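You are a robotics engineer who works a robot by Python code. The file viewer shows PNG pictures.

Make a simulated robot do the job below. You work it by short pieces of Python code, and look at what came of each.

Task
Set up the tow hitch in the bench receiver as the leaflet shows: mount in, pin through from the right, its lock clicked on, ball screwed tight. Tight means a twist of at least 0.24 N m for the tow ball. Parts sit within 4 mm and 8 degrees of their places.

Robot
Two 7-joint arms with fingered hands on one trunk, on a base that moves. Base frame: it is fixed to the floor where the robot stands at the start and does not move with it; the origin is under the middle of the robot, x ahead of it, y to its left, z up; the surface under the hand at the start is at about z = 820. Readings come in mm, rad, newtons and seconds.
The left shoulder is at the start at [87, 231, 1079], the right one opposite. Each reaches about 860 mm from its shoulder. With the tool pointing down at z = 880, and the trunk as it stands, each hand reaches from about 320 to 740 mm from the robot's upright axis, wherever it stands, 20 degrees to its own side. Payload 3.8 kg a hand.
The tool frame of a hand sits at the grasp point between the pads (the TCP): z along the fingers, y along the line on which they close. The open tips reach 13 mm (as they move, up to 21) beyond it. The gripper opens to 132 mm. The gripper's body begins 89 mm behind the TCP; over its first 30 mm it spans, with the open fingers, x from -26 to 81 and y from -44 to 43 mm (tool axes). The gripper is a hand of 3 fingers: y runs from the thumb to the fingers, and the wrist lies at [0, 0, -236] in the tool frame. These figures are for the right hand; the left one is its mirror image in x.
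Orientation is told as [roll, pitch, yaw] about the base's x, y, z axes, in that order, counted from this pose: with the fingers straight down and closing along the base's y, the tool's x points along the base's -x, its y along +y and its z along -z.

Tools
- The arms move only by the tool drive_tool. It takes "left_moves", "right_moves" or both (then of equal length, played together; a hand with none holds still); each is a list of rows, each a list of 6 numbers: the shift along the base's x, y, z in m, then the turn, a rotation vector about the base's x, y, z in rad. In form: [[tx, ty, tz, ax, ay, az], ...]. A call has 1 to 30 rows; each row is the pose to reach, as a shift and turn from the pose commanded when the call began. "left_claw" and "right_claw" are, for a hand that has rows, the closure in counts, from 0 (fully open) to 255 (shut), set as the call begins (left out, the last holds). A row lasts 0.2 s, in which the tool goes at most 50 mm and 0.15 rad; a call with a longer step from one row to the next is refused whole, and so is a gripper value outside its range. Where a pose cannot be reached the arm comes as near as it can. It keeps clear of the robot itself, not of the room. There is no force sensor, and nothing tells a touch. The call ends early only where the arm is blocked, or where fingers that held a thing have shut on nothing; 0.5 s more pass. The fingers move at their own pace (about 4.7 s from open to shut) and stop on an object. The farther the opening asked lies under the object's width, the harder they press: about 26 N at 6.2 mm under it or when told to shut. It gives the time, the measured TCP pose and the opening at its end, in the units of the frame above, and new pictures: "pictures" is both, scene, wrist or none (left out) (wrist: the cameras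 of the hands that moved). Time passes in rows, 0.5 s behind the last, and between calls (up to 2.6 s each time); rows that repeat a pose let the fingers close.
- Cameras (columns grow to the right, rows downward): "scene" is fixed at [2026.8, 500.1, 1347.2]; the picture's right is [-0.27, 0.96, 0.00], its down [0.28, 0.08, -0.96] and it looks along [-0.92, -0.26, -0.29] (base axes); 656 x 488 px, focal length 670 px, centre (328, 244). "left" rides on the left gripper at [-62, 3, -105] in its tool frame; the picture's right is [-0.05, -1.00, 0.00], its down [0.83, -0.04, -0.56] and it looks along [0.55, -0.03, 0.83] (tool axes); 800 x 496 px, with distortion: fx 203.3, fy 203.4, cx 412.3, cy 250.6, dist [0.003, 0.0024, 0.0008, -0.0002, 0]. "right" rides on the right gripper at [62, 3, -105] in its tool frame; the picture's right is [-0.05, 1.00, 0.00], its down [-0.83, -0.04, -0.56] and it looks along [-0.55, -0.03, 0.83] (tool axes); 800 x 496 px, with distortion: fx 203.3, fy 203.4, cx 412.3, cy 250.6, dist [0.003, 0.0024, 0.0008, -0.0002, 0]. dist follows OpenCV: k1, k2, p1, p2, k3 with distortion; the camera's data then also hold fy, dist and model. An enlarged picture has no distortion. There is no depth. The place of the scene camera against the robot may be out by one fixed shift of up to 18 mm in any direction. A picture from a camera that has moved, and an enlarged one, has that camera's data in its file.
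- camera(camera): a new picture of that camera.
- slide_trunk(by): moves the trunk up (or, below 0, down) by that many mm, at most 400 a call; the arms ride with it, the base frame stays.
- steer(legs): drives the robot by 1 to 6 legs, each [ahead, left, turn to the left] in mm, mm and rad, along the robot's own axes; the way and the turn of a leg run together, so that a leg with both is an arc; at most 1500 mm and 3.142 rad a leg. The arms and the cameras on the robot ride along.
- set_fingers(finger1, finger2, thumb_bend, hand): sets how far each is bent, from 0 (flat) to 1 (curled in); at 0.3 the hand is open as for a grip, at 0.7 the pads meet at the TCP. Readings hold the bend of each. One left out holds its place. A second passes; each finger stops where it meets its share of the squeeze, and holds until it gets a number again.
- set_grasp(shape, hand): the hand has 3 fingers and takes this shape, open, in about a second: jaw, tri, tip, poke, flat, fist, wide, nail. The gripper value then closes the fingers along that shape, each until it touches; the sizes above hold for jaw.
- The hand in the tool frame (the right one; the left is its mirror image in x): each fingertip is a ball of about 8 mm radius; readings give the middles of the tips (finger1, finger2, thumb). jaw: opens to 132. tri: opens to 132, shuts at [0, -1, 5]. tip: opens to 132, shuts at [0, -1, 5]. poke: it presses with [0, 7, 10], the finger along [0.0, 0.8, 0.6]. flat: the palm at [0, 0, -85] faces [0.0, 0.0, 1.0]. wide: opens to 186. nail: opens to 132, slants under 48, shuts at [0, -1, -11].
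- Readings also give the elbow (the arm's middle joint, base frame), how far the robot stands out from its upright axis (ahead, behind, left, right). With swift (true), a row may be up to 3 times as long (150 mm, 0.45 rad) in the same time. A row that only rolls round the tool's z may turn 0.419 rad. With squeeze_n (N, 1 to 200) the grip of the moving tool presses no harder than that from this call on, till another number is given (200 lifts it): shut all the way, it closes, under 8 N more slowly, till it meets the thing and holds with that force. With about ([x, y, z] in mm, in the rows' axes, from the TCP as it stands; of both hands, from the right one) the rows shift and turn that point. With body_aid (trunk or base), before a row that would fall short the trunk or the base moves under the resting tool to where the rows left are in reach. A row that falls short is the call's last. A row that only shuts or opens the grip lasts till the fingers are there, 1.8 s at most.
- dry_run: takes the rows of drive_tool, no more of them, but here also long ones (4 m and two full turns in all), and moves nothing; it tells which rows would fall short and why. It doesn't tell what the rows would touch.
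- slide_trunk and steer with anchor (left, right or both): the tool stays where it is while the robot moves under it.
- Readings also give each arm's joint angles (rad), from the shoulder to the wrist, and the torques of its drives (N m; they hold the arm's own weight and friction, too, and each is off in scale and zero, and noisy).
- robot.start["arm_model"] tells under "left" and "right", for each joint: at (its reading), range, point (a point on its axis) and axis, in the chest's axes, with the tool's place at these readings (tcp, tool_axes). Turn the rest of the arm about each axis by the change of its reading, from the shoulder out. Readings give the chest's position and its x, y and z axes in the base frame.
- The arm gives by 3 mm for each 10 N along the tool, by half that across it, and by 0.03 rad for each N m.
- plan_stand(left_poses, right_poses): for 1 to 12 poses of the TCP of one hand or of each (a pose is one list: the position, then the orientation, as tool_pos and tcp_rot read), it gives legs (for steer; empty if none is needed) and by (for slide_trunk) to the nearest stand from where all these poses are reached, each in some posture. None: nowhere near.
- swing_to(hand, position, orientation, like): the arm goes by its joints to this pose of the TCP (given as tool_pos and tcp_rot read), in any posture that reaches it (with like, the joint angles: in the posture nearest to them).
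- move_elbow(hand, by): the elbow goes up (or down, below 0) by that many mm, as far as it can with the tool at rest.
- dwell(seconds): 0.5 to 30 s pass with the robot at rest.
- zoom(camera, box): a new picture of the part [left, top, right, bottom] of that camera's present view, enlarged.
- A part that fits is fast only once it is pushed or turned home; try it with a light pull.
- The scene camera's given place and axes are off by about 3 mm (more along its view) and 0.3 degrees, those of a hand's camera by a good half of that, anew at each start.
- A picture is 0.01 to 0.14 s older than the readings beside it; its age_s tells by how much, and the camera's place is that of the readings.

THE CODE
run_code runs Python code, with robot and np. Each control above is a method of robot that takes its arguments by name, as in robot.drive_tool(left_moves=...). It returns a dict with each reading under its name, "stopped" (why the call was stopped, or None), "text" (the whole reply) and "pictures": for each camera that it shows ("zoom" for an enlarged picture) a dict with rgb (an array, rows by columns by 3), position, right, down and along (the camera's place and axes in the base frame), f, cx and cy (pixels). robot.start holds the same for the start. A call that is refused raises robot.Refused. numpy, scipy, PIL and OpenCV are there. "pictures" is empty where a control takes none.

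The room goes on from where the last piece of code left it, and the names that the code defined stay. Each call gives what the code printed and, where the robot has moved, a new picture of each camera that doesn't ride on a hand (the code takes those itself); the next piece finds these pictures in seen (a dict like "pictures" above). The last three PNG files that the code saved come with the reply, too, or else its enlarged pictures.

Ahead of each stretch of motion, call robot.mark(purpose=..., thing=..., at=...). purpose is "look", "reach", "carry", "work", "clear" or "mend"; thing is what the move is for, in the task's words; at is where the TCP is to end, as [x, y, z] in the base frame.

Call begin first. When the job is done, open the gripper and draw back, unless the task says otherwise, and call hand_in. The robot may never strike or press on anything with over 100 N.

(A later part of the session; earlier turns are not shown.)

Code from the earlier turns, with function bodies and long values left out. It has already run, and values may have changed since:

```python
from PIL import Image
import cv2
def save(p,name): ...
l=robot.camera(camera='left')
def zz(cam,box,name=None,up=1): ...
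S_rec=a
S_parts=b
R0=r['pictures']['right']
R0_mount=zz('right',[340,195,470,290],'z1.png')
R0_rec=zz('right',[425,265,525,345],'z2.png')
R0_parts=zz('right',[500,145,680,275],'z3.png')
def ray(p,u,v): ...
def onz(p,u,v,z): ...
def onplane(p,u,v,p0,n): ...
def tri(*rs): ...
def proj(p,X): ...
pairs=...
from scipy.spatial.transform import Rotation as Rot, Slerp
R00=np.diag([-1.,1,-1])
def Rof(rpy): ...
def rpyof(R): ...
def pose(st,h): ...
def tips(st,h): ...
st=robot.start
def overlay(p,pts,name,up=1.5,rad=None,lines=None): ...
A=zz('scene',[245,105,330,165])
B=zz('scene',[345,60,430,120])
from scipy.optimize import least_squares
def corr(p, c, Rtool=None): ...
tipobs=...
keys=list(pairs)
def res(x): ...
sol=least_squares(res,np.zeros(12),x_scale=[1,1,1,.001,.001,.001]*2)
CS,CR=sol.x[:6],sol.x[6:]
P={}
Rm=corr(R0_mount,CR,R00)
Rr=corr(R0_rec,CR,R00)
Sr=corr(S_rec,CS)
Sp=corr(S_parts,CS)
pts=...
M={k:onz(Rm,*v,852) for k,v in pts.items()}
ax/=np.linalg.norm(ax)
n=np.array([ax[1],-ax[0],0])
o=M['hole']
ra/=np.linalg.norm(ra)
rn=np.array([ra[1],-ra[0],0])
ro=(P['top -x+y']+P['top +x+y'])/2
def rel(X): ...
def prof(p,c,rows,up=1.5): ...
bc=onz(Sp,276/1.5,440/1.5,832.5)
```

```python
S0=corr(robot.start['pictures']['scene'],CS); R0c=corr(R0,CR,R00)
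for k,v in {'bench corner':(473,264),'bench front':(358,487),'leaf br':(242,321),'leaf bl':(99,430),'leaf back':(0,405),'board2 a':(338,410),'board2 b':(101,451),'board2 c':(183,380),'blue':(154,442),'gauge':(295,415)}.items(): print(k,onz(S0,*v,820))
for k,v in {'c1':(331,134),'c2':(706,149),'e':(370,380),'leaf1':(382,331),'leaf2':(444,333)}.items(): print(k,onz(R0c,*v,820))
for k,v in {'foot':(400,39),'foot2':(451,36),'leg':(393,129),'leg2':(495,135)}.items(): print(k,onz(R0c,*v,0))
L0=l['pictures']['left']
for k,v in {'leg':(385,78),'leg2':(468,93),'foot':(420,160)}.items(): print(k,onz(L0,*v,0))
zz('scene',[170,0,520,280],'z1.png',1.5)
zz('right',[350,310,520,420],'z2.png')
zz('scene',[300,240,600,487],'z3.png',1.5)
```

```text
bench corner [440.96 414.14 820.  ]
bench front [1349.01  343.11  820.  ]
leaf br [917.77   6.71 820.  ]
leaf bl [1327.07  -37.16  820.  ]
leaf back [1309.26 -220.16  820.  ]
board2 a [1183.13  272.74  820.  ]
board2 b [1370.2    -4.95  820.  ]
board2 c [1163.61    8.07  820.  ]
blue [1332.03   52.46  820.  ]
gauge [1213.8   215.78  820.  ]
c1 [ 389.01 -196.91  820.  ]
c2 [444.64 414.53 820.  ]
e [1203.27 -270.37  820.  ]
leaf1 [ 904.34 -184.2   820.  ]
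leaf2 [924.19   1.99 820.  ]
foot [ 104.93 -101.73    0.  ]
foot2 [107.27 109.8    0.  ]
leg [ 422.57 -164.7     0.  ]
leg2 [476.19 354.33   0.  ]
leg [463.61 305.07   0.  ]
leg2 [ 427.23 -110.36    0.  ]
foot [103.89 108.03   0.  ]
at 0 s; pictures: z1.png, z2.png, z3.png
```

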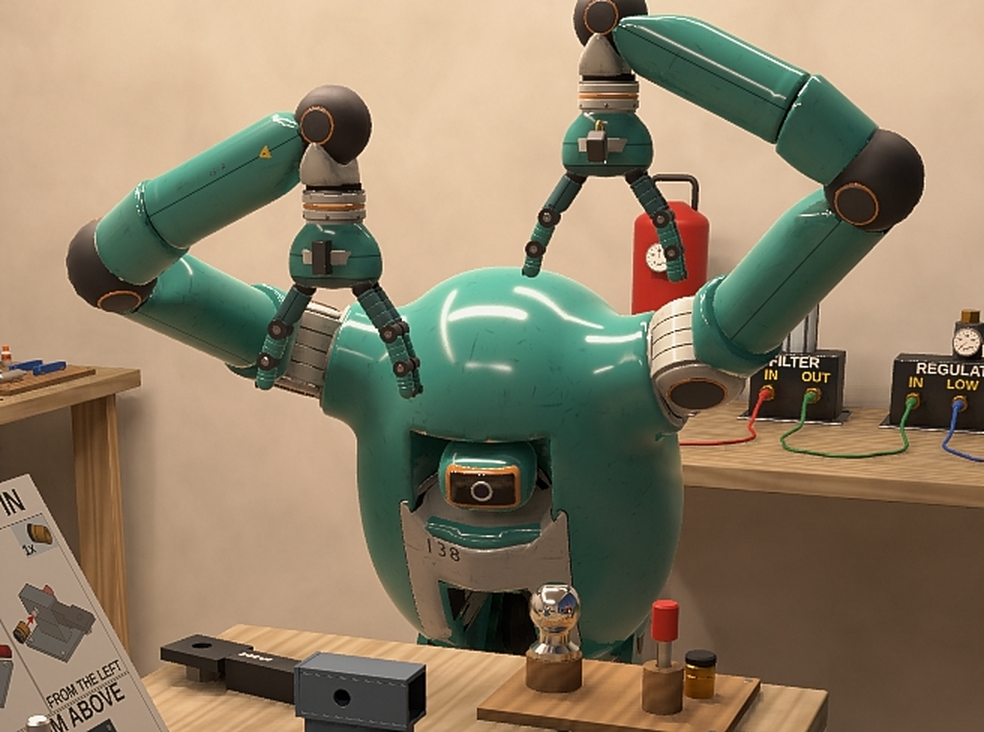

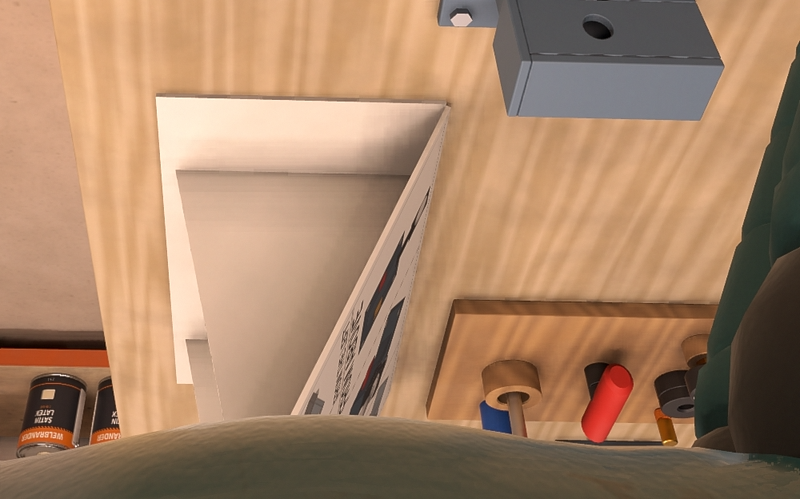

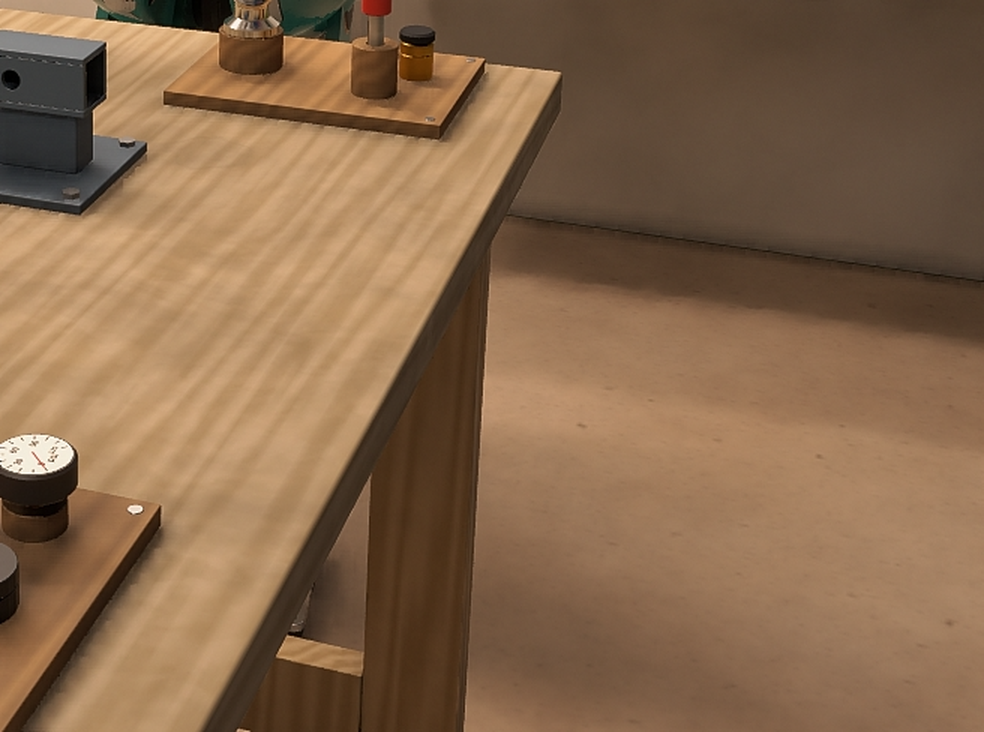

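```python
print('wall',onz(R0c,752,0,0),onz(R0c,657,145,0),onz(L0,167,0,0),onz(L0,243,212,0))
print('head',tri(ray(S0,341,187),ray(L0,492,213)))
AM=robot.start['arm_model']
def chest(st): return np.array(st['chest position']),np.array(st['chest axes']).T
def fk(h,q,ch):
    m=AM[h]; Rr_=np.eye(3); t=np.zeros(3); pts=[]; axs=[]
    for i in range(7):
        p=np.array(m['point'][i]); a=np.array(m['axis'][i]); pts.append(Rr_@p+t); axs.append(Rr_@a)
        Ri=Rot.from_rotvec(a*(q[i]-m['at'][i])).as_matrix(); t=Rr_@(p-Ri@p)+t; Rr_=Rr_@Ri
    c,C=ch
    return c+C@(Rr_@np.array(m['tcp'])+t), C@Rr_@np.array(m['tool_axes']).T, c+np.array(pts)@C.T, np.array(axs)@C.T
for h in('left','right'):
    o_=fk(h,st[h+'_joint angles'],chest(st)); print(o_[0],o_[1],o_[2])
def Rz(d): return Rot.from_euler('z',d,degrees=True).as_matrix()
def row(p0,R0_,p,R): return list((np.array(p)-p0)/1000)+list(Rot.from_matrix(R@R0_.T).as_rotvec())
mo=o.copy(); max_=ax.copy()
gM=mo+68*max_; gM[2]=844; RM=Rz(71.9)@R00
gL=np.array([524.2,306.2,863]); RL=Rz(-29)@R00
print(gM)
print(robot.dry_run(right_moves=[row(*pose(st,'right'),gM+[0,0,70],RM),row(*pose(st,'right'),gM,RM)],left_moves=[row(*pose(st,'left'),gL+[0,0,90],RL),row(*pose(st,'left'),gL,RL)])['text'])
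pc=ro-55*ra; pc[2]=895.8
RpinIns=np.stack([[0,0,1],-ra,rn],1); RlockIns=np.stack([[0,0,-1],-ra,-rn],1); print(np.linalg.det(RpinIns),np.linalg.det(RlockIns))
Rdown=Rz(-95.2)@R00
def pl(p,R): return [float(v) for v in list(p)+list(rpyof(R))]
print(robot.plan_stand(left_poses=[pl(pc+50*rn,RlockIns),pl(pc+100*rn,RlockIns)],right_poses=[pl(pc-45*rn,RpinIns),pl(pc-130*rn,RpinIns),pl(pc+79*ra,Rdown),pl(pc+190*ra,Rdown),pl([571,280,920],Rdown),pl([529,172,915],Rdown)])['text'])
```

```text
wall [  92.01 1238.31    0.  ] [ 569.97 1202.34    0.  ] [ 653.73 1197.5     0.  ] [-285.01 1281.06    0.  ]
head (array([176.29,   6.98, 933.78]), [1.94, 1.94])
[ 260.38  158.96 1186.97] [[-1. -0. -0.]
 [-0.  1.  0.]
 [ 0.  0. -1.]] [[  62.33  174.6  1049.76]
 [  87.13  232.1  1078.9 ]
 [ 139.69  294.   1131.29]
 [ 266.65  417.81 1274.05]
 [ 275.98  341.22 1337.28]
 [ 260.53  158.72 1423.37]
 [ 260.52  158.77 1368.34]]
[ 434.22  -67.04 1088.57] [[-1.  0. -0.]
 [ 0.  1. -0.]
 [ 0. -0. -1.]] [[  62.33 -173.2  1049.76]
 [  91.08 -232.2  1071.23]
 [ 175.43 -268.1  1101.91]
 [ 378.12 -326.43 1187.51]
 [ 414.09 -248.88 1238.87]
 [ 434.47  -66.91 1324.88]
 [ 434.47  -66.96 1269.94]]
[588.63 -97.33 844.  ]
every row is in reach
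left fingertips at the last pose, as now bent (base frame): [[570.0, 365.0, 857.0], [549.0, 377.0, 857.0], [487.0, 241.0, 859.0]]
right fingertips at the last pose, as now bent (base frame): [[515.0, -85.0, 839.0], [523.0, -62.0, 839.0], [661.0, -120.0, 839.0]]
0.9999999999999999 0.9999999999999999
code10:25: UserWarning: Gimbal lock detected. Setting third angle to zero since it is not possible to uniquely determine all angles.
  print(robot.plan_stand(left_poses=[pl(pc+50*rn,RlockIns),pl(pc+100*rn,RlockIns)],right_poses=[pl(pc-45*rn,RpinIns),pl(pc-130*rn,RpinIns),pl(pc+79*ra,Rdown),pl(pc+190*ra,Rdown),pl([571,280,920],Rdown),pl([529,172,915],Rdown)])['text'])
legs: [[750.0, 600.0, 0.0], [0.0, 0.0, -1.571]]
by: -100.0
at 0 s; pictures: scene
```

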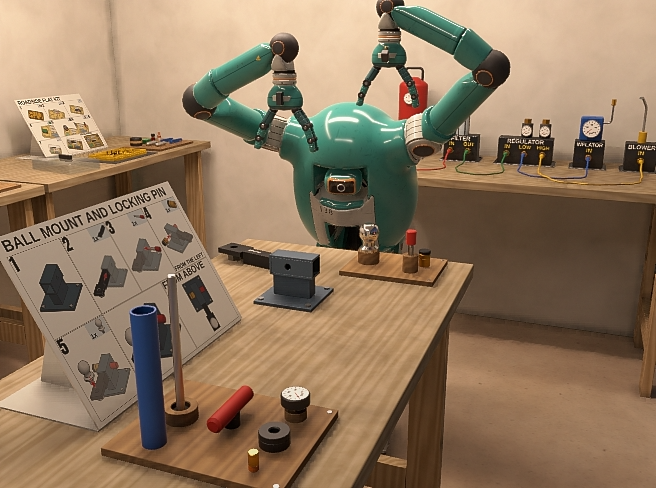

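```python
import warnings; warnings.filterwarnings('ignore')
Rpi=np.stack([[0,0,1],[1,0,0],[0,1,0]],1).astype(float); Rli=np.stack([[0,0,-1],[1,0,0],[0,-1,0]],1).astype(float)
def dry(h,L,st_):
    p0,R0_=pose(st_,h)
    return robot.dry_run(**{h+'_moves':[row(p0,R0_,p,R) for p,R in L]})['text'].split('\n'+h+' fingertips')[0]
for D in (540,580):
    print(D)
    print(dry('right',[(gM,RM),([450,-100,1000],R00),([D-190,0,904],R00),([D-79,0,904],R00),([D-79,0,980],R00),([D-200,-221,980],Rz(-45)@R00),([D-200,-221,920],Rz(-45)@R00),([D-200,-221,1040],Rz(-45)@R00),([D,-135,930],Rpi),([D,-125,896],Rpi),([D,-45,896],Rpi)],st))
    print(dry('left',[(gL,RL),([450,300,1000],Rz(-45)@R00),([D,110,930],Rli),([D,90,896],Rli),([D,50,896],Rli)],st))
def ik(h,p,R,q0,ch,w=3):
    lo,hi=np.array(AM[h]['range']).T
    def f(q):
        a=fk(h,q,ch); return np.r_[a[0]-p,300*Rot.from_matrix(a[1]@R.T).as_rotvec(),w*(q-q0)]
    s=least_squares(f,np.clip(q0,lo+1e-3,hi-1e-3),bounds=(lo,hi)); return s.x,np.linalg.norm(s.fun[:6])
def sim(h,L,st_,n=6):
    q=np.array(st_[h+'_joint angles']); p0,R0_=pose(st_,h); ch=chest(st_)
    for p,R in L:
        p=np.array(p,float); rv=Rot.from_matrix(R@R0_.T).as_rotvec()
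        for t in np.linspace(0,1,n+1)[1:]:
            q,e=ik(h,p0+(p-p0)*t,Rot.from_rotvec(rv*t).as_matrix()@R0_,q,ch)
        p0,R0_=p,R; print(h,p,q,round(e,1),'elbow',fk(h,q,ch)[2][3].round())
D=560
sim('right',[(gM,RM),([450,-100,1000],R00),([D-190,0,904],R00),([D-79,0,904],R00),([D-200,-221,920],Rz(-45)@R00),([D,-135,930],Rpi),([D,-45,896],Rpi)],st)
sim('left',[(gL,RL),([450,300,1000],Rz(-45)@R00),([D,110,930],Rli),([D,50,896],Rli)],st)
```

```text
540
every row is in reach
every row is in reach
580
every row is in reach
every row is in reach
right [588.63 -97.33 844.  ] [ 1.88  0.8  -1.14  1.38  1.51 -1.67 -1.84] 0.0 elbow [ 401. -328. 1053.]
right [ 450. -100. 1000.] [ 2.12  1.02 -1.01  1.86  1.88 -1.87 -0.17] 0.0 elbow [ 374. -373. 1141.]
right [370.   0. 904.] [ 2.06  0.73 -1.14  2.06  1.74 -1.68  0.23] 0.0 elbow [ 408. -294. 1102.]
right [481.   0. 904.] [ 2.06  0.71 -1.18  1.67  1.67 -1.71 -0.14] 0.0 elbow [ 409. -287. 1098.]
right [ 360. -221.  920.] [ 1.91  1.55 -1.04  2.39  1.91 -1.61  0.54] 0.0 elbow [ 260. -502. 1134.]
right [ 560. -135.  930.] [ 1.19  1.15 -0.69  1.42  2.86 -1.12 -0.06] 0.0 elbow [ 281. -477.  954.]
right [560. -45. 896.] [ 1.23  0.98 -0.78  1.46  2.78 -0.93 -0.07] 0.0 elbow [ 306. -437.  924.]
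left [524.2 306.2 863. ] [ 1.88  1.44 -1.3   1.76 -1.42  1.51 -1.32] 0.0 elbow [ 288.  489. 1112.]
left [ 450.  300. 1000.] [ 2.09  1.6  -1.15  1.93 -1.2   1.8  -1.48] 0.0 elbow [ 246.  504. 1159.]
left [560. 110. 930.] [ 1.1   0.98 -0.44  1.45 -0.56  1.12 -3.  ] 0.1 elbow [281. 453. 907.]
left [560.  50. 896.] [ 1.1   0.84 -0.48  1.45 -0.69  1.04 -3.  ] 0.0 elbow [292. 418. 877.]
at 0 s; pictures: scene
```

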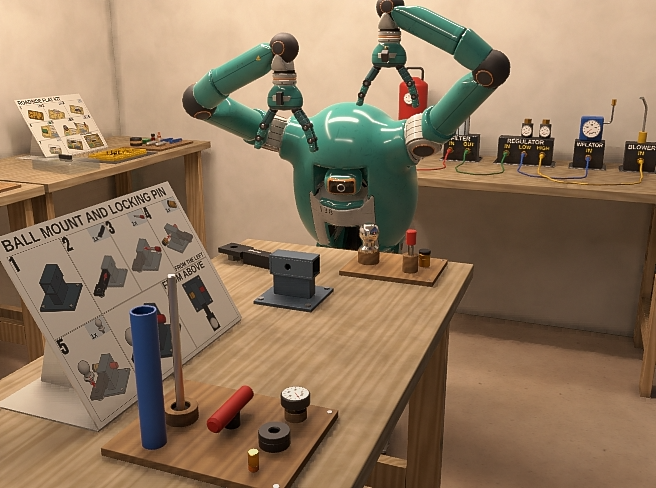

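```python
def ike(h,p,R,q0,ch,ez,lim=False):
    def f(q):
        a=fk(h,q,ch); return np.r_[a[0]-p,300*Rot.from_matrix(a[1]@R.T).as_rotvec(),0.5*(a[2][3][2]-ez)]
    s=least_squares(f,q0); return s.x,np.linalg.norm(s.fun)
def segd(a,b,X):
    t=np.clip((X-a)@(b-a)/((b-a)@(b-a)),0,1); return np.linalg.norm(a+t*(b-a)-X)
ch=chest(st)
for D in (540,580):
  for y in(-125,-45):
    q=np.array([1.23,0.98,-0.78,1.46,2.78,-0.93,-0.07])
    for ez in (920,980,1040,1100):
        q,e=ike('right',[D,y,896],Rpi,q,ch,ez); a=fk('right',q,ch)[2]; print('R',D,y,ez,q,round(e,1),a[3].round(),'ball',round(segd(a[4],a[5],np.array([D-88.5,-253,906]))))
  q=np.array([1.1,0.84,-0.48,1.45,-0.69,1.04,-3.])
  for ez in (920,980,1040,1100):
        q,e=ike('left',[D,70,896],Rli,q,ch,ez); a=fk('left',q,ch)[2]; print('L',D,ez,q,round(e,1),a[3].round())
```

```text
R 540 -125 920 [ 1.05  1.08 -0.58  1.48  2.75 -1.09 -0.05] 0.0 [ 264. -474.  920.] ball 137
R 540 -125 980 [ 1.28  1.24 -1.01  1.49  3.11 -1.04 -0.31] 0.0 [ 281. -486.  980.] ball 139
R 540 -125 1040 [ 1.62  1.3  -1.55  1.5   3.47 -1.08 -0.58] 0.0 [ 305. -477. 1040.] ball 139
R 540 -125 1100 [ 2.02  1.22 -2.19  1.49  3.85 -1.22 -0.85] 0.0 [ 337. -442. 1100.] ball 138
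R 540 -45 920 [ 1.18  1.01 -0.75  1.56  2.76 -0.89 -0.05] 0.0 [ 293. -448.  920.] ball 78
R 540 -45 980 [ 1.41  1.14 -1.15  1.57  3.17 -0.84 -0.36] 0.0 [ 313. -457.  980.] ball 82
R 540 -45 1040 [ 1.72  1.18 -1.63  1.57  3.58 -0.9  -0.66] 0.0 [ 336. -446. 1040.] ball 84
R 540 -45 1100 [ 2.06  1.1  -2.16  1.56  3.97 -1.06 -0.93] 0.0 [ 362. -408. 1100.] ball 85
L 540 920 [ 1.14  1.04 -0.7   1.54 -0.39  0.94 -3.19] 0.0 [284. 459. 920.]
L 540 980 [ 1.37  1.17 -1.11  1.55  0.01  0.9  -3.48] 0.0 [303. 469. 980.]
L 540 1040 [ 1.69  1.22 -1.6   1.56  0.4   0.95 -3.78] 0.0 [ 326.  458. 1040.]
L 540 1100 [ 2.04  1.14 -2.17  1.55  0.79  1.1  -4.05] 0.0 [ 354.  422. 1100.]
R 580 -125 920 [ 1.17  1.   -0.62  1.28  2.72 -1.19 -0.04] 0.0 [ 295. -447.  920.] ball 134
R 580 -125 980 [ 1.39  1.15 -1.09  1.29  3.12 -1.14 -0.3 ] 0.0 [ 311. -460.  980.] ball 136
R 580 -125 1040 [ 1.71  1.19 -1.66  1.29  3.53 -1.18 -0.57] 0.0 [ 333. -449. 1040.] ball 136
R 580 -125 1100 [ 2.08  1.07 -2.34  1.28  3.99 -1.36 -0.84] 0.0 [ 365. -403. 1100.] ball 133
R 580 -45 920 [ 1.26  0.93 -0.76  1.36  2.74 -0.99 -0.05] 0.0 [ 317. -422.  920.] ball 73
R 580 -45 980 [ 1.49  1.06 -1.19  1.37  3.17 -0.94 -0.33] 0.0 [ 336. -432.  980.] ball 76
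R 580 -45 1040 [ 1.78  1.09 -1.69  1.37  3.6  -1.   -0.62] 0.0 [ 357. -419. 1040.] ball 79
R 580 -45 1100 [ 2.1   0.97 -2.27  1.36  4.06 -1.2  -0.88] 0.0 [ 382. -373. 1100.] ball 79
L 580 920 [ 1.24  0.95 -0.72  1.34 -0.41  1.05 -3.19] 0.0 [310. 432. 920.]
L 580 980 [ 1.46  1.09 -1.16  1.35  0.01  1.   -3.46] 0.0 [328. 443. 980.]
L 580 1040 [ 1.76  1.12 -1.68  1.35  0.43  1.05 -3.74] 0.0 [ 349.  431. 1040.]
L 580 1100 [ 2.09  1.01 -2.28  1.34  0.88  1.24 -4.01] 0.0 [ 376.  386. 1100.]
at 0 s; pictures: none, as the robot has not moved
```

```python
from scipy.interpolate import CubicSpline
CMD={h:(pose(st,h)[0],R00.copy()) for h in('left','right')}
def ease(n,ramp=0.3):
    t=(np.arange(n)+0.5)/n; v=np.minimum(1,np.minimum(t,1-t)/ramp); v=np.sin(v*np.pi/2)+0.02; return np.cumsum(v)/v.sum()
def bez(Ps,t):
    Ps=np.array(Ps,float)
    while len(Ps)>1: Ps=Ps[:-1]*(1-t)+Ps[1:]*t
    return Ps[0]
def plan(h,ctrl,R=None,rfun=None,v=42,w=0.135,nmin=3):
    # Bezier from the commanded pose over the control points, eased
    p0,R0_=CMD[h]; Ps=[p0]+[np.array(c,float) for c in ctrl]
    if rfun is None:
        rv=np.zeros(3) if R is None else Rot.from_matrix(R@R0_.T).as_rotvec()
        rfun=lambda t:Rot.from_rotvec(rv*t).as_matrix()@R0_
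    T=np.linspace(0,1,201); PP=np.array([bez(Ps,t) for t in T]); RR=[rfun(t) for t in T]
    ds=np.maximum(np.linalg.norm(np.diff(PP,axis=0),axis=1)/v,np.array([Rot.from_matrix(RR[i+1]@RR[i].T).magnitude() for i in range(200)])/w)+1e-9
    S=np.r_[0,np.cumsum(ds)]; n=nmin
    while np.diff(np.r_[0,ease(n,min(.5,3/n))]).max()*S[-1]>1: n+=1
    ts=np.interp(ease(n,min(.5,3/n))*S[-1],S,T)
    return [(bez(Ps,t),rfun(t)) for t in ts]
def rows(h,L): return [[float(x) for x in row(*CMD[h],p,R)] for p,R in L]
def report(h):
    p,R=pose(st,h); print(h,'t',st['clock'],'stop',st['stopped'],'pos',p,'err',p-CMD[h][0],'roterr',Rot.from_matrix(R@CMD[h][1].T).as_rotvec()*57.3,'w',st[h+'_gripper_width'],'\n  q',st[h+'_joint angles'],'tq',st[h+'_joint torques'],'elbow',st[h+'_elbow'],'\n  tips',st[h+'_fingertips'],'chest',st['chest position'])
def run(h,L,claw=None,**kw):
    global st
    a={h+'_moves':rows(h,L)}
    if claw is not None: a[h+'_claw']=int(claw)
    st=robot.drive_tool(**a,**kw); CMD[h]=(np.array(L[-1][0],float),L[-1][1]); report(h)
    if st['stopped']: print(st['text'])
    return st
def check(h,L): return robot.dry_run(**{h+'_moves':rows(h,L)})['text']
def mark(purpose,thing,at): robot.mark(purpose=purpose,thing=thing,at=[float(round(v,1)) for v in at])
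def cnt(w): return int(round(255*(1-w/132)))
RL=Rz(151)@R00
gL=np.array([524.2,306.2,864])-1.8*RL[:,1]
L=plan('left',[gL+[-110,-60,300],gL+[0,0,200],gL+[0,0,60]],rfun=lambda t:Rz(151*t)@R00)
c=check('left',L); print(len(L),c)
if c.startswith('every'):
    mark('reach','lock',gL); run('left',L,claw=cnt(62),pictures='wrist')
    L1=st['pictures']['left']; save(L1,'l.png'); L1z=zz('left',[320,250,520,400],'z1.png'); stL1=st
```

```text
22 every row is in reach
left fingertips at the last pose, as now bent (base frame): [[478.0, 249.0, 919.0], [499.0, 237.0, 919.0], [560.0, 373.0, 920.0]]
left t 4.9 stop None pos [524.6 307.2 923.7] err [-0.47 -0.57 -0.3 ] roterr [ 0.13 -0.01  0.15] w 62.1 
  q [2.344, 1.47, -1.758, 1.728, -1.239, 1.471, 1.756] tq [10.3, -0.65, 5.57, -1.5, 0.14, 0.04, 0.1] elbow [277.5, 476.1, 1177.8] 
  tips [[-11.6, 39.4, 5.9], [11.7, 39.5, 4.2], [-0.5, -39.1, 3.7]] chest [44.6, 0.7, 1059.3]
at 5 s; pictures: scene, l.png, z1.png
```

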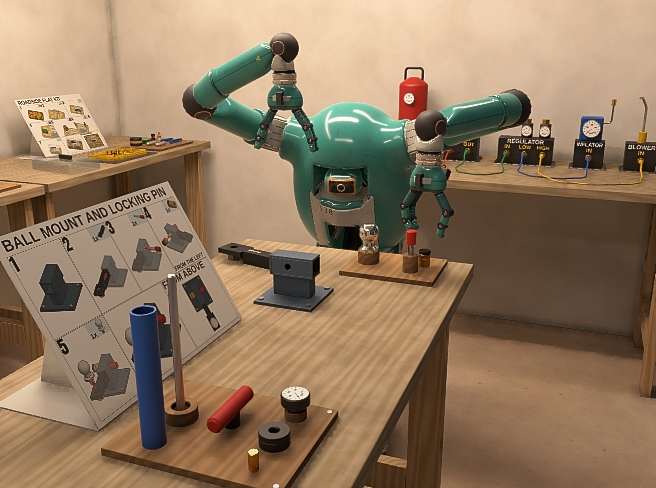

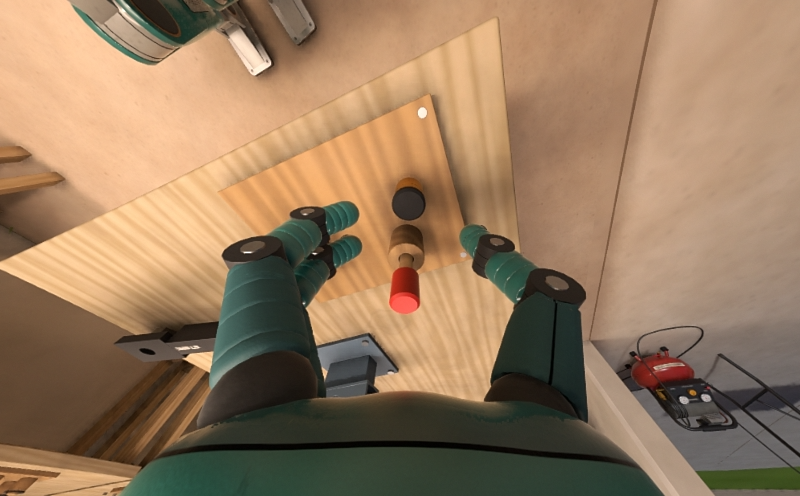

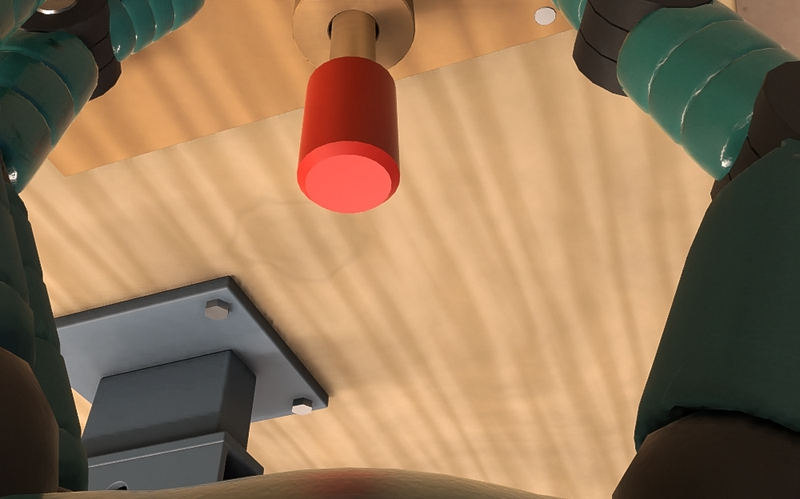

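```python
L1k=zz('left',[350,160,470,240],'z1.png')
S1=zz('scene',[385,185,470,280]); overlay(corr(S1,CS),tips(st,'left'),'z2.png',rad=8)
print(onz(L1z,348,183,929.5), onz(L1,422,112.5,833.5), onz(L1z,545,16,833.5), onz(L1z,218,311,833))
print(proj(L1k,[524.2,306.2,871.3]))
```

```text
[567.56 279.85 929.5 ] [471.29 341.59 833.5 ] [617.6  328.35 833.5 ] [718.06 127.16 833.  ]
[[406.9  288.32]]
at 5 s; pictures: z1.png, z2.png
```

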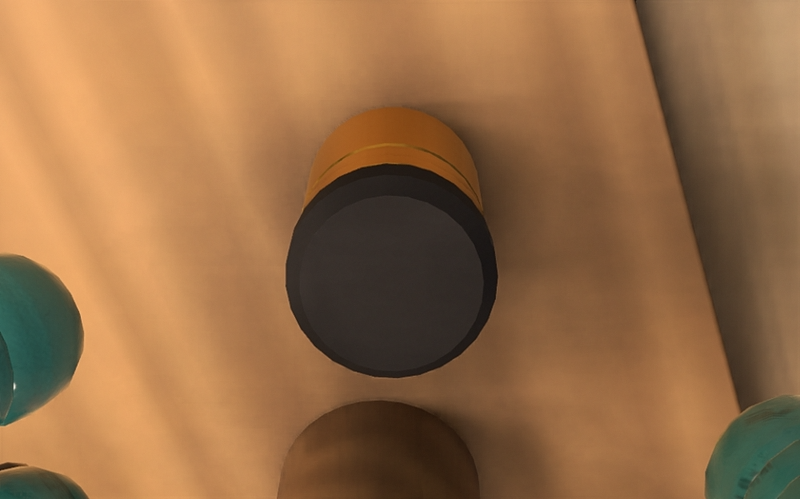

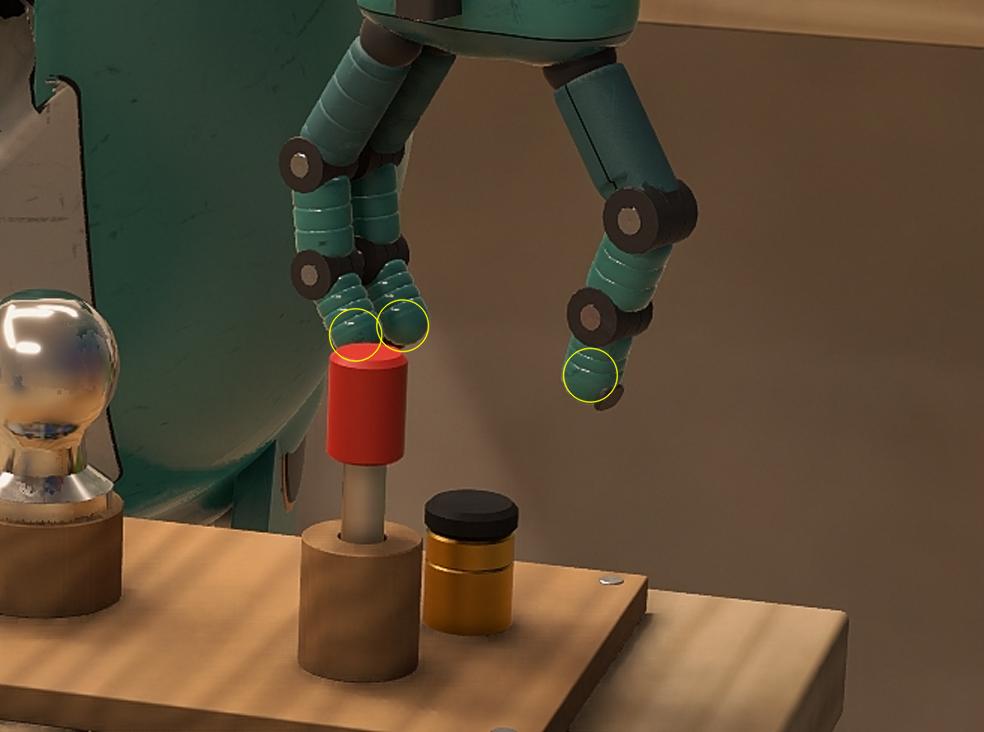

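```python
L1f=zz('left',[310,190,400,280]); overlay(L1f,tips(st,'left'),'z1.png',rad=8,up=1)
L1t=zz('left',[440,210,530,270]); overlay(L1t,tips(st,'left'),'z2.png',rad=8,up=1)
overlay(corr(zz('scene',[395,215,450,245]),CS),tips(st,'left'),'z3.png',rad=8)
print(proj(L1f,tips(st,'left')),proj(L1t,tips(st,'left')))
```

```text
[[ 350.56  131.32]
 [ 371.82  325.59]
 [1072.28  266.53]] [[-754.41   30.95]
 [-722.55  322.19]
 [ 327.59  233.65]]
at 5 s; pictures: z1.png, z2.png, z3.png
```

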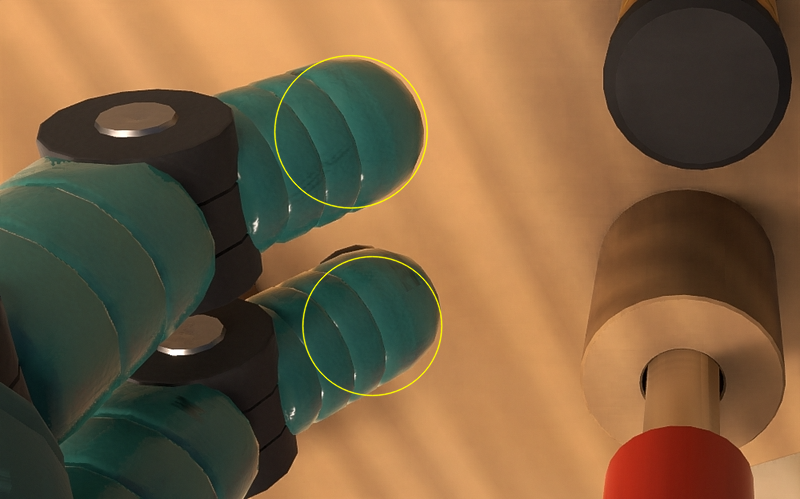

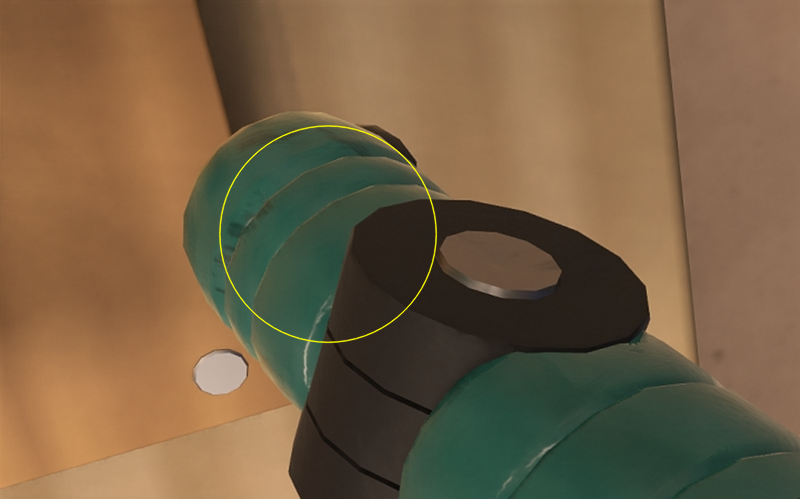

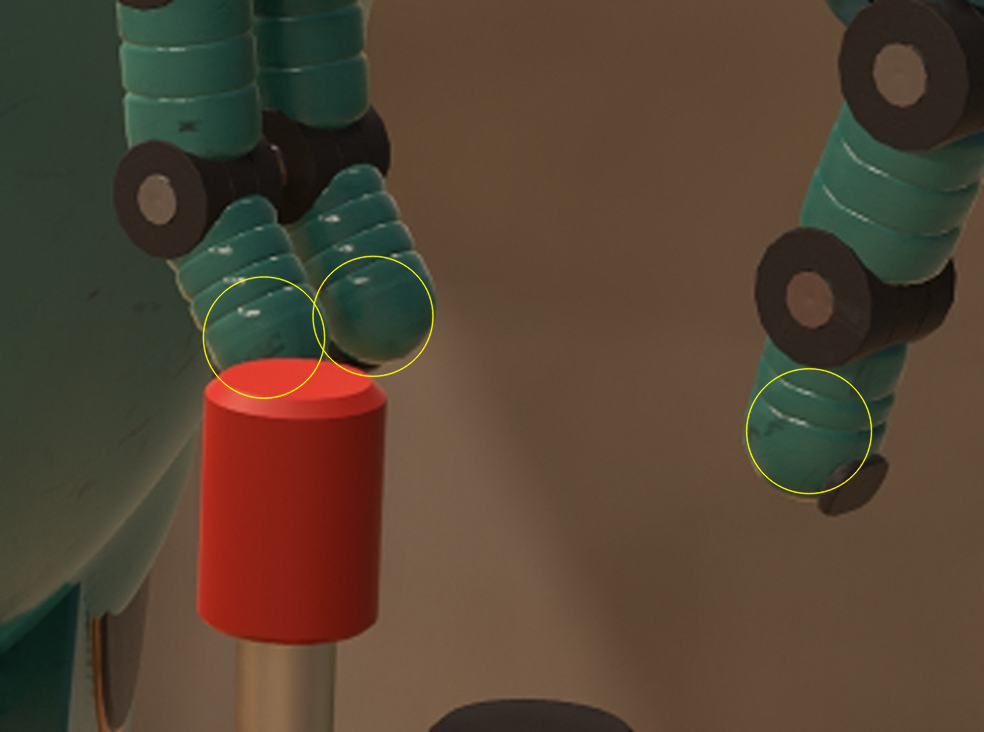

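```python
VIEWS={}; OBS=[]; TOBS=[]; X0={}
def view(name,h,st_): VIEWS[name]=(h,)+pose(st_,h)
def ob(k,vn,p,u,v,up=1,s=1.2): OBS.append((k,vn,p,(np.array([u,v],float)+.5)/up-.5,s))
def tob(vn_tool,Xt,vn,p,u,v,up=1,s=2.5): TOBS.append((vn_tool,np.array(Xt,float),vn,p,(np.array([u,v],float)+.5)/up-.5,s))
view('R0','right',robot.start); view('L0','left',robot.start); view('L1','left',stL1)
for k,(p,a_,q,b_) in pairs.items():
    ob(k,'R0',p,*a_); ob(k,'S',q,*b_,up=1.5); X0[k]=P[k]
tob('R0',[0,-75,4.2],'S',A,156,494,1.5); tob('R0',[-12,74,5],'S',A,780,534,1.5); tob('L0',[0,-75,4.2],'S',B,177,518,1.5); tob('L0',[-12,74,5],'S',B,811,541,1.5)
S1b=zz('scene',[395,215,450,245])
tob('L1',[-12,38.7,5],'S',S1b,378,307,1.5); tob('L1',[0,-39.7,4.2],'S',S1b,814,432,1.5)
tob('L1',[-12,38.7,5],'L1',L1f,345,135); tob('L1',[12,38.7,5],'L1',L1f,370,316); tob('L1',[0,-39.7,4.2],'L1',L1t,306,230,s=4)
ob('pin top','L1',L1z,348,183); ob('nail2','L1',L1z,545,16); ob('lock top','L1',L1k,392,286); ob('bolt -x +y','L1',L1z,218,311)
L1n=zz('left',[380,80,480,142],'z1.png')
FIT={}
def bundle(verbose=True):
    ks=sorted({o_[0] for o_ in OBS}); vs=list(VIEWS)
    for k in ks:
        if k not in X0: X0[k]=tri(*[ray(o_[2],*o_[3]) for o_ in OBS if o_[0]==k])[0]
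    def unpack(x):
        return dict(S=x[:6],right=x[6:12],left=x[12:18],V={v:x[18+6*i:24+6*i] for i,v in enumerate(vs)},X={k:x[18+6*len(vs)+3*i:][:3] for i,k in enumerate(ks)})
    def f(x):
        F=unpack(x); out=list(F['S']/[10,10,10,.005,.005,.005])+list(F['right']/[1.7,1.7,2,.003,.003,.003])+list(F['left']/[1.7,1.7,2,.003,.003,.003])
        for v in vs: out+=list(F['V'][v]/[.4,.4,.4,.0015,.0015,.0015])
        cache={}
        def cam_(vn,p):
            if id(p) not in cache: cache[id(p)]=camc(vn,p,F)
            return cache[id(p)]
        for k,vn,p,u,s in OBS: out+=list((proj(cam_(vn,p),F['X'][k])[0]-u)/s)
        for vt,Xt,vn,p,u,s in TOBS:
            tp,tR=toolc(vt,F); out+=list((proj(cam_(vn,p),tp+tR@Xt)[0]-u)/s)
        return np.array(out)
    x0=np.r_[FIT.get('S',np.zeros(6)),FIT.get('right',np.zeros(6)),FIT.get('left',np.zeros(6)),np.zeros(6*len(vs)),np.concatenate([X0[k] for k in ks])]
    s=least_squares(f,x0,x_scale=np.r_[[1,1,1,.002,.002,.002]*(3+len(vs)),np.ones(3*len(ks))],loss='soft_l1',f_scale=2,max_nfev=15)
    FIT.update(unpack(s.x)); X0.update(FIT['X'])
    if verbose:
        for k in('S','right','left'): print(k,FIT[k][:3],FIT[k][3:]*57.3)
        for v in vs: print(v,FIT['V'][v][:3],FIT['V'][v][3:]*57.3)
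        e=s.fun[18+6*len(vs):].reshape(-1,2); print('rms',np.sqrt((e**2).mean()),[(o_[0],o_[1] if isinstance(o_[1],str) else o_[2],e_.round(1)) for o_,e_ in zip(OBS+TOBS,e) if np.abs(e_).max()>2])
def toolc(vn,F=None):
    F=F or FIT; h,tp,tR=VIEWS[vn]; d=F['V'].get(vn,np.zeros(6)); return tp+d[:3],Rot.from_rotvec(d[3:]).as_matrix()@tR
def camc(vn,p,F=None):
    F=F or FIT
    if vn=='S': return corr(p,F['S'])
    h,tp,tR=VIEWS[vn]; q=corr(p,F[h],tR); tp2,tR2=toolc(vn,F); dR=tR2@tR.T
    q['position']=tp2+dR@(q['position']-tp)
    for k in('right','down','along'): q[k]=dR@q[k]
    return q
bundle()
for k in X0: print(k,X0[k])
for vn,p in (('L0',L0),('L1',L1),('R0',R0)):
    h,tp,tR=VIEWS[vn]; print(vn,tR.T@(p['position']-tp),(tR.T@p['along']*100),(tR.T@p['right']*100))
```

```text
S [ 5.89 -0.79 -5.36] [-0.05  0.09  0.15]
right [ 0.22  0.21 -1.85] [0.03 0.12 0.02]
left [-1.15 -1.38 -1.72] [ 0.06  0.23 -0.02]
R0 [ 0.01  0.04 -0.16] [-0.01  0.03 -0.01]
L0 [-0.02  0.04  0.02] [-0.  0. -0.]
L1 [ 0.   -0.08  0.14] [-0.02 -0.04  0.01]
rms 0.4708641875285756 [('L1', 'L1', array([ 0.2, -2.1]))]
bolt +x -y [819.94   8.29 831.72]
bolt -x +y [724.88 123.65 831.97]
top -x+y [755.5  117.06 915.94]
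top +x+y [798.96 113.92 916.37]
top -x-y [746.76  21.11 915.85]
top +x-y [789.92  17.85 916.47]
tongue -x-y [ 532.8  -181.83  852.26]
tongue +x-y [ 581.66 -197.85  851.86]
tongue +x+y [ 603.87 -129.96  851.74]
tongue -x+y [ 554.51 -114.23  851.92]
tongue hole [ 566.22 -161.91  852.08]
pin top [570.97 279.57 928.61]
lock top [524.32 305.6  870.72]
nail [471.52 343.72 833.12]
nail2 [620.8  330.11 832.87]
board -x+y [463.09 354.16 832.2 ]
board +x-y [611.98 120.98 831.63]
L0 [ -61.      4.25 -104.69] [55.44 -2.8  83.17] [ -5.05 -99.87   0.  ]
L1 [ -61.45    3.45 -104.45] [55.51 -2.88 83.13] [ -5.14 -99.87  -0.03]
R0 [  61.8     1.5  -104.56] [-55.16  -2.71  83.37] [-5.19 99.86 -0.18]
at 5 s; pictures: z1.png
```

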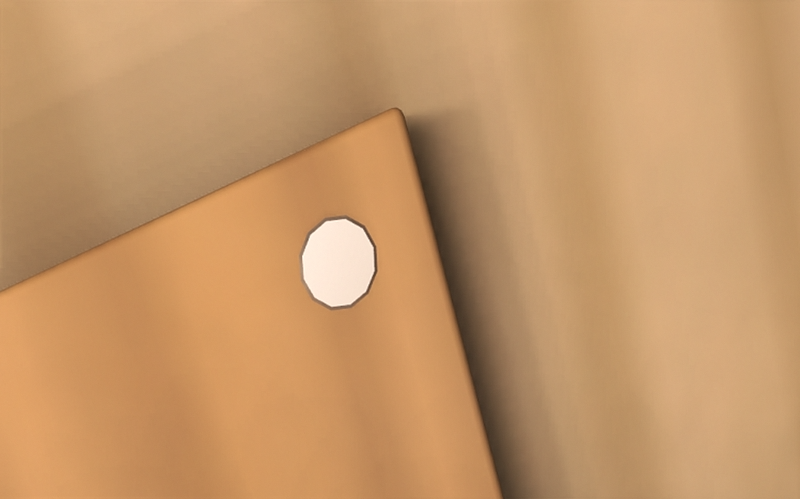

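```python
ob('nail','L1',L1n,339,263)
gL=np.array([524.3,305.7,853.5])-1.4*RL[:,1]
mark('reach','lock',gL)
run('left',plan('left',[gL],v=22),claw=cnt(46))
run('left',[CMD['left']],claw=255,squeeze_n=26)
stL2=st; L2z=zz('left',[330,190,490,300],'z1.png'); S2=zz('scene',[395,215,460,278],'z2.png',1.5)
```

```text
left t 6.4 stop None pos [524.3 306.4 853.9] err [-0.68 -0.52  0.4 ] roterr [ 0.08  0.02 -0.14] w 46.8 
  q [2.21, 1.447, -1.782, 1.77, -1.318, 1.319, 1.784] tq [11.21, 2.35, 5.3, -0.85, 0.1, -0.05, 0.12] elbow [287.0, 476.6, 1156.7] 
  tips [[-12.4, 31.5, 5.7], [12.1, 30.4, 5.0], [-0.5, -31.3, 4.0]] chest [44.6, 0.7, 1059.2]
left t 8.4 stop None pos [524.3 306.6 853.5] err [-0.68 -0.32  0.  ] roterr [-0.02  0.08 -0.14] w 21.3 
  q [2.208, 1.447, -1.782, 1.768, -1.318, 1.319, 1.784] tq [11.26, 1.71, 5.49, -1.15, 0.09, -0.02, 0.1] elbow [287.0, 476.6, 1156.7] 
  tips [[-11.5, 14.9, 3.9], [11.8, 17.1, 3.9], [0.6, -16.7, 2.7]] chest [44.7, 0.7, 1059.2]
at 8 s; pictures: scene, z1.png, z2.png
```

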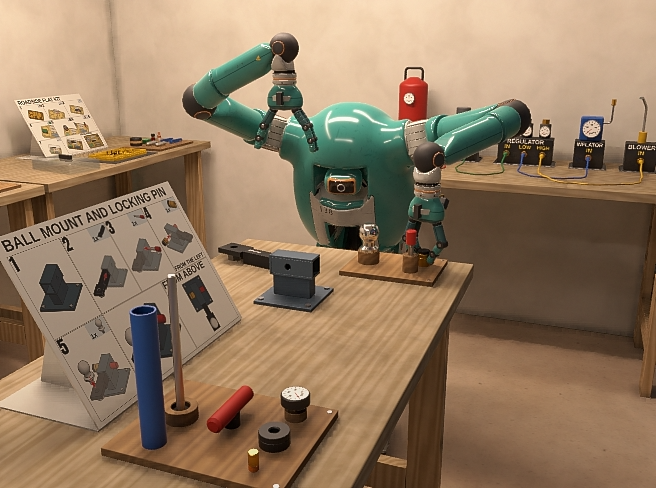

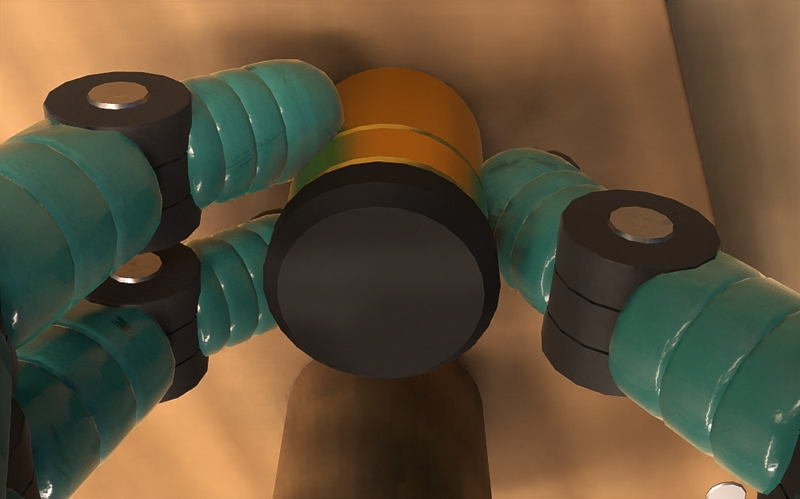

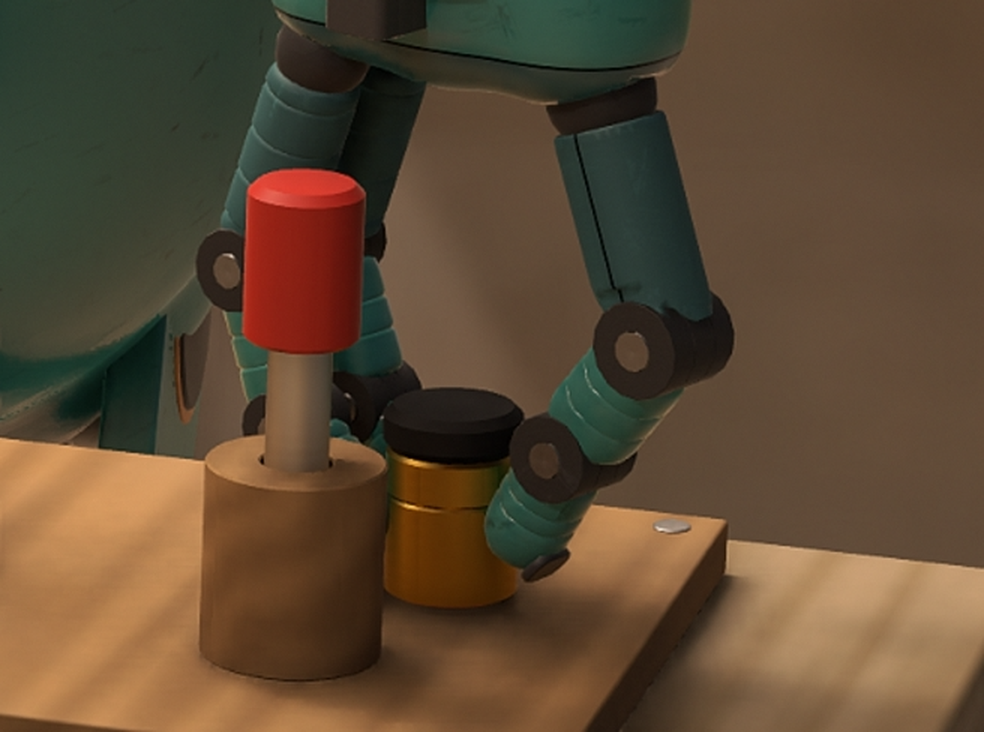

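```python
def Rx(d): return Rot.from_euler('x',d,degrees=True).as_matrix()
def Ry(d): return Rot.from_euler('y',d,degrees=True).as_matrix()
def sm(t,a,b=1):
    s=np.clip((t-a)/(b-a),0,1); return s*s*(3-2*s)
def late(t,a):
    s=np.clip((t-a)/(1-a),0,1); return s*s*(2-s)
wL=np.array([510,210,1040.])
L=plan('left',[gL+[0,0,140],gL+[0,0,190],wL],rfun=lambda t:Rx(-55*late(t,.3))@Rz(151+119*late(t,.25))@R00)
c=check('left',L); print(len(L),c)
sim('left',L[3::4]+L[-1:],st,n=1)
if c.startswith('every'):
    mark('carry','lock',wL); run('left',L)
    stL3=st; L3z=zz('left',[330,190,490,300],'z1.png')
    mo=X0['tongue hole'].copy(); gM=mo+68*max_; gM[2]=842
    L=plan('right',[gM+[0,0,200],gM+[0,0,60]],RM); c=check('right',L); print(len(L),c)
    if c.startswith('every') and not st['stopped']:
        mark('reach','mount',gM); run('right',L,claw=cnt(70),pictures='wrist'); stR1=st; R1=st['pictures']['right']; save(R1,'r.png')
```

```text
22 left hand would fall short: row 20, 21, 22 (row 20: joint 1, 3, 7 at its end (1 is at the shoulder); short by 4.0 mm and 0.035 rad; another posture of the arm reaches the last pose; with body_aid the robot looks for a place from which the rows are in reach)
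left fingertips at the last pose, as now bent (base frame): [[525.0, 200.0, 1047.0], [526.0, 214.0, 1028.0], [492.0, 208.0, 1038.0]]
left [524.32 302.68 969.56] [ 2.4   1.46 -1.7   1.67 -1.19  1.58  1.82] 0.0 elbow [ 276.  471. 1191.]
left [ 522.38  290.13 1010.05] [ 2.45  1.51 -1.69  1.6  -1.01  1.57  2.21] 0.0 elbow [ 261.  479. 1196.]
left [ 519.96  274.43 1027.2 ] [ 2.45  1.56 -1.7   1.56 -0.82  1.49  2.6 ] 0.0 elbow [ 248.  490. 1192.]
left [ 516.64  252.99 1036.6 ] [ 2.42  1.61 -1.74  1.57 -0.62  1.38  2.97] 0.0 elbow [ 237.  499. 1184.]
left [ 511.72  221.11 1040.16] [ 2.92  1.49 -2.57  1.58 -0.07  1.19  3.  ] 6.9 elbow [ 231.  474. 1239.]
left [ 510.  210. 1040.] [ 2.86  1.47 -2.57  1.58  0.04  1.18  3.  ] 19.7 elbow [ 240.  471. 1235.]
at 8 s; pictures: scene
```

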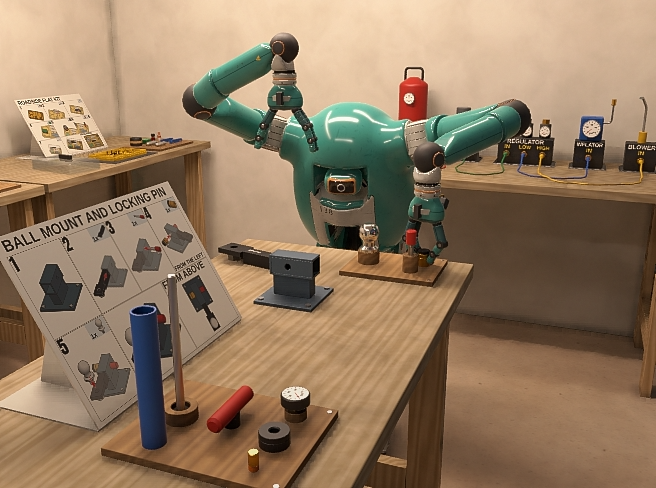

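```python
wL=np.array([510,210,1030.])
L=plan('left',[gL+[0,0,140],gL+[0,0,180],wL],rfun=lambda t:Rx(-55*late(t,.3))@Rz(151+79*late(t,.25))@R00)
c=check('left',L); print(len(L),c)
if c.startswith('every'):
    mark('carry','lock',wL); run('left',L)
    stL3=st; L3z=zz('left',[330,190,490,300],'z1.png')
    mo=X0['tongue hole'].copy(); gM=mo+68*max_; gM[2]=842
    L=plan('right',[gM+[0,0,200],gM+[0,0,60]],RM); c=check('right',L); print(len(L),c)
    if c.startswith('every') and not st['stopped']:
        mark('reach','mount',gM); run('right',L,claw=cnt(70),pictures='wrist'); stR1=st; R1=st['pictures']['right']; save(R1,'r.png')
```

```text
17 every row is in reach
left fingertips at the last pose, as now bent (base frame): [[513.0, 196.0, 1043.0], [530.0, 206.0, 1029.0], [496.0, 214.0, 1019.0]]
left t 10.2 stop stopped in row 8 (left hand): the held thing left the tool; the commanded pose is now the measured one pos [ 520.8  288.3 1007.4] err [ 10.8  78.3 -22.6] roterr [ 38.11 -32.01 -46.6 ] w 0.1 
  q [2.416, 1.522, -1.656, 1.604, -1.005, 1.555, 2.066] tq [10.57, -1.22, 5.42, -1.48, 0.26, -0.09, 0.1] elbow [260.2, 481.6, 1193.3] 
  tips [[-11.8, 5.8, 5.2], [12.0, 7.6, 6.0], [0.2, -7.1, 3.6]] chest [44.6, 0.9, 1059.3]
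clock: 10.2
left_tool_pos: [520.8, 288.3, 1007.4]
left_tcp_rot: [0.237, 0.025, 3.051]
left_gripper_width: 0.1
left_shape: jaw
left_bend: [0.7, 0.7, 0.7]
left_fingertips: [[-11.8, 5.8, 5.2], [12.0, 7.6, 6.0], [0.2, -7.1, 3.6]]
left_joint angles: [2.416, 1.522, -1.656, 1.604, -1.005, 1.555, 2.066]
left_joint torques: [10.57, -1.22, 5.42, -1.48, 0.26, -0.09, 0.1]
left_elbow: [260.2, 481.6, 1193.3]
right_tool_pos: [433.0, -67.3, 1089.3]
right_tcp_rot: [-0.001, -0.001, 0.0]
right_gripper_width: 132.0
right_shape: jaw
right_bend: [0.3, 0.3, 0.3]
right_fingertips: [[12.8, 74.4, 4.9], [-11.7, 73.9, 5.4], [0.0, -75.5, 4.8]]
right_joint angles: [2.299, 0.894, -0.955, 1.682, 1.99, -2.009, -0.11]
right_joint torques: [11.13, 2.52, 7.83, -2.46, -0.07, -0.06, 0.21]
right_elbow: [375.0, -327.3, 1188.3]
left joints allow a turn about the tool's z of: [5.061, -0.873]
trunk travel left (down, up): [-360.0, 121.0]
robot x, y, heading: [-1.2, -2.2, -0.001]
stands out: [571.0, 280.0, 557.0, 397.0]
chest position: [44.6, 0.9, 1059.3]
chest axes: [[0.8816, -0.0001, -0.4721], [0.0, 1.0, -0.0002], [0.4721, 0.0002, 0.8816]]
stopped in row 8 (left hand): the held thing left the tool; the commanded pose is now the measured one
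12 every row is in reach
right fingertips at the last pose, as now bent (base frame): [[514.0, -85.0, 896.0], [521.0, -62.0, 896.0], [659.0, -120.0, 897.0]]
at 11 s; pictures: scene, z1.png
```

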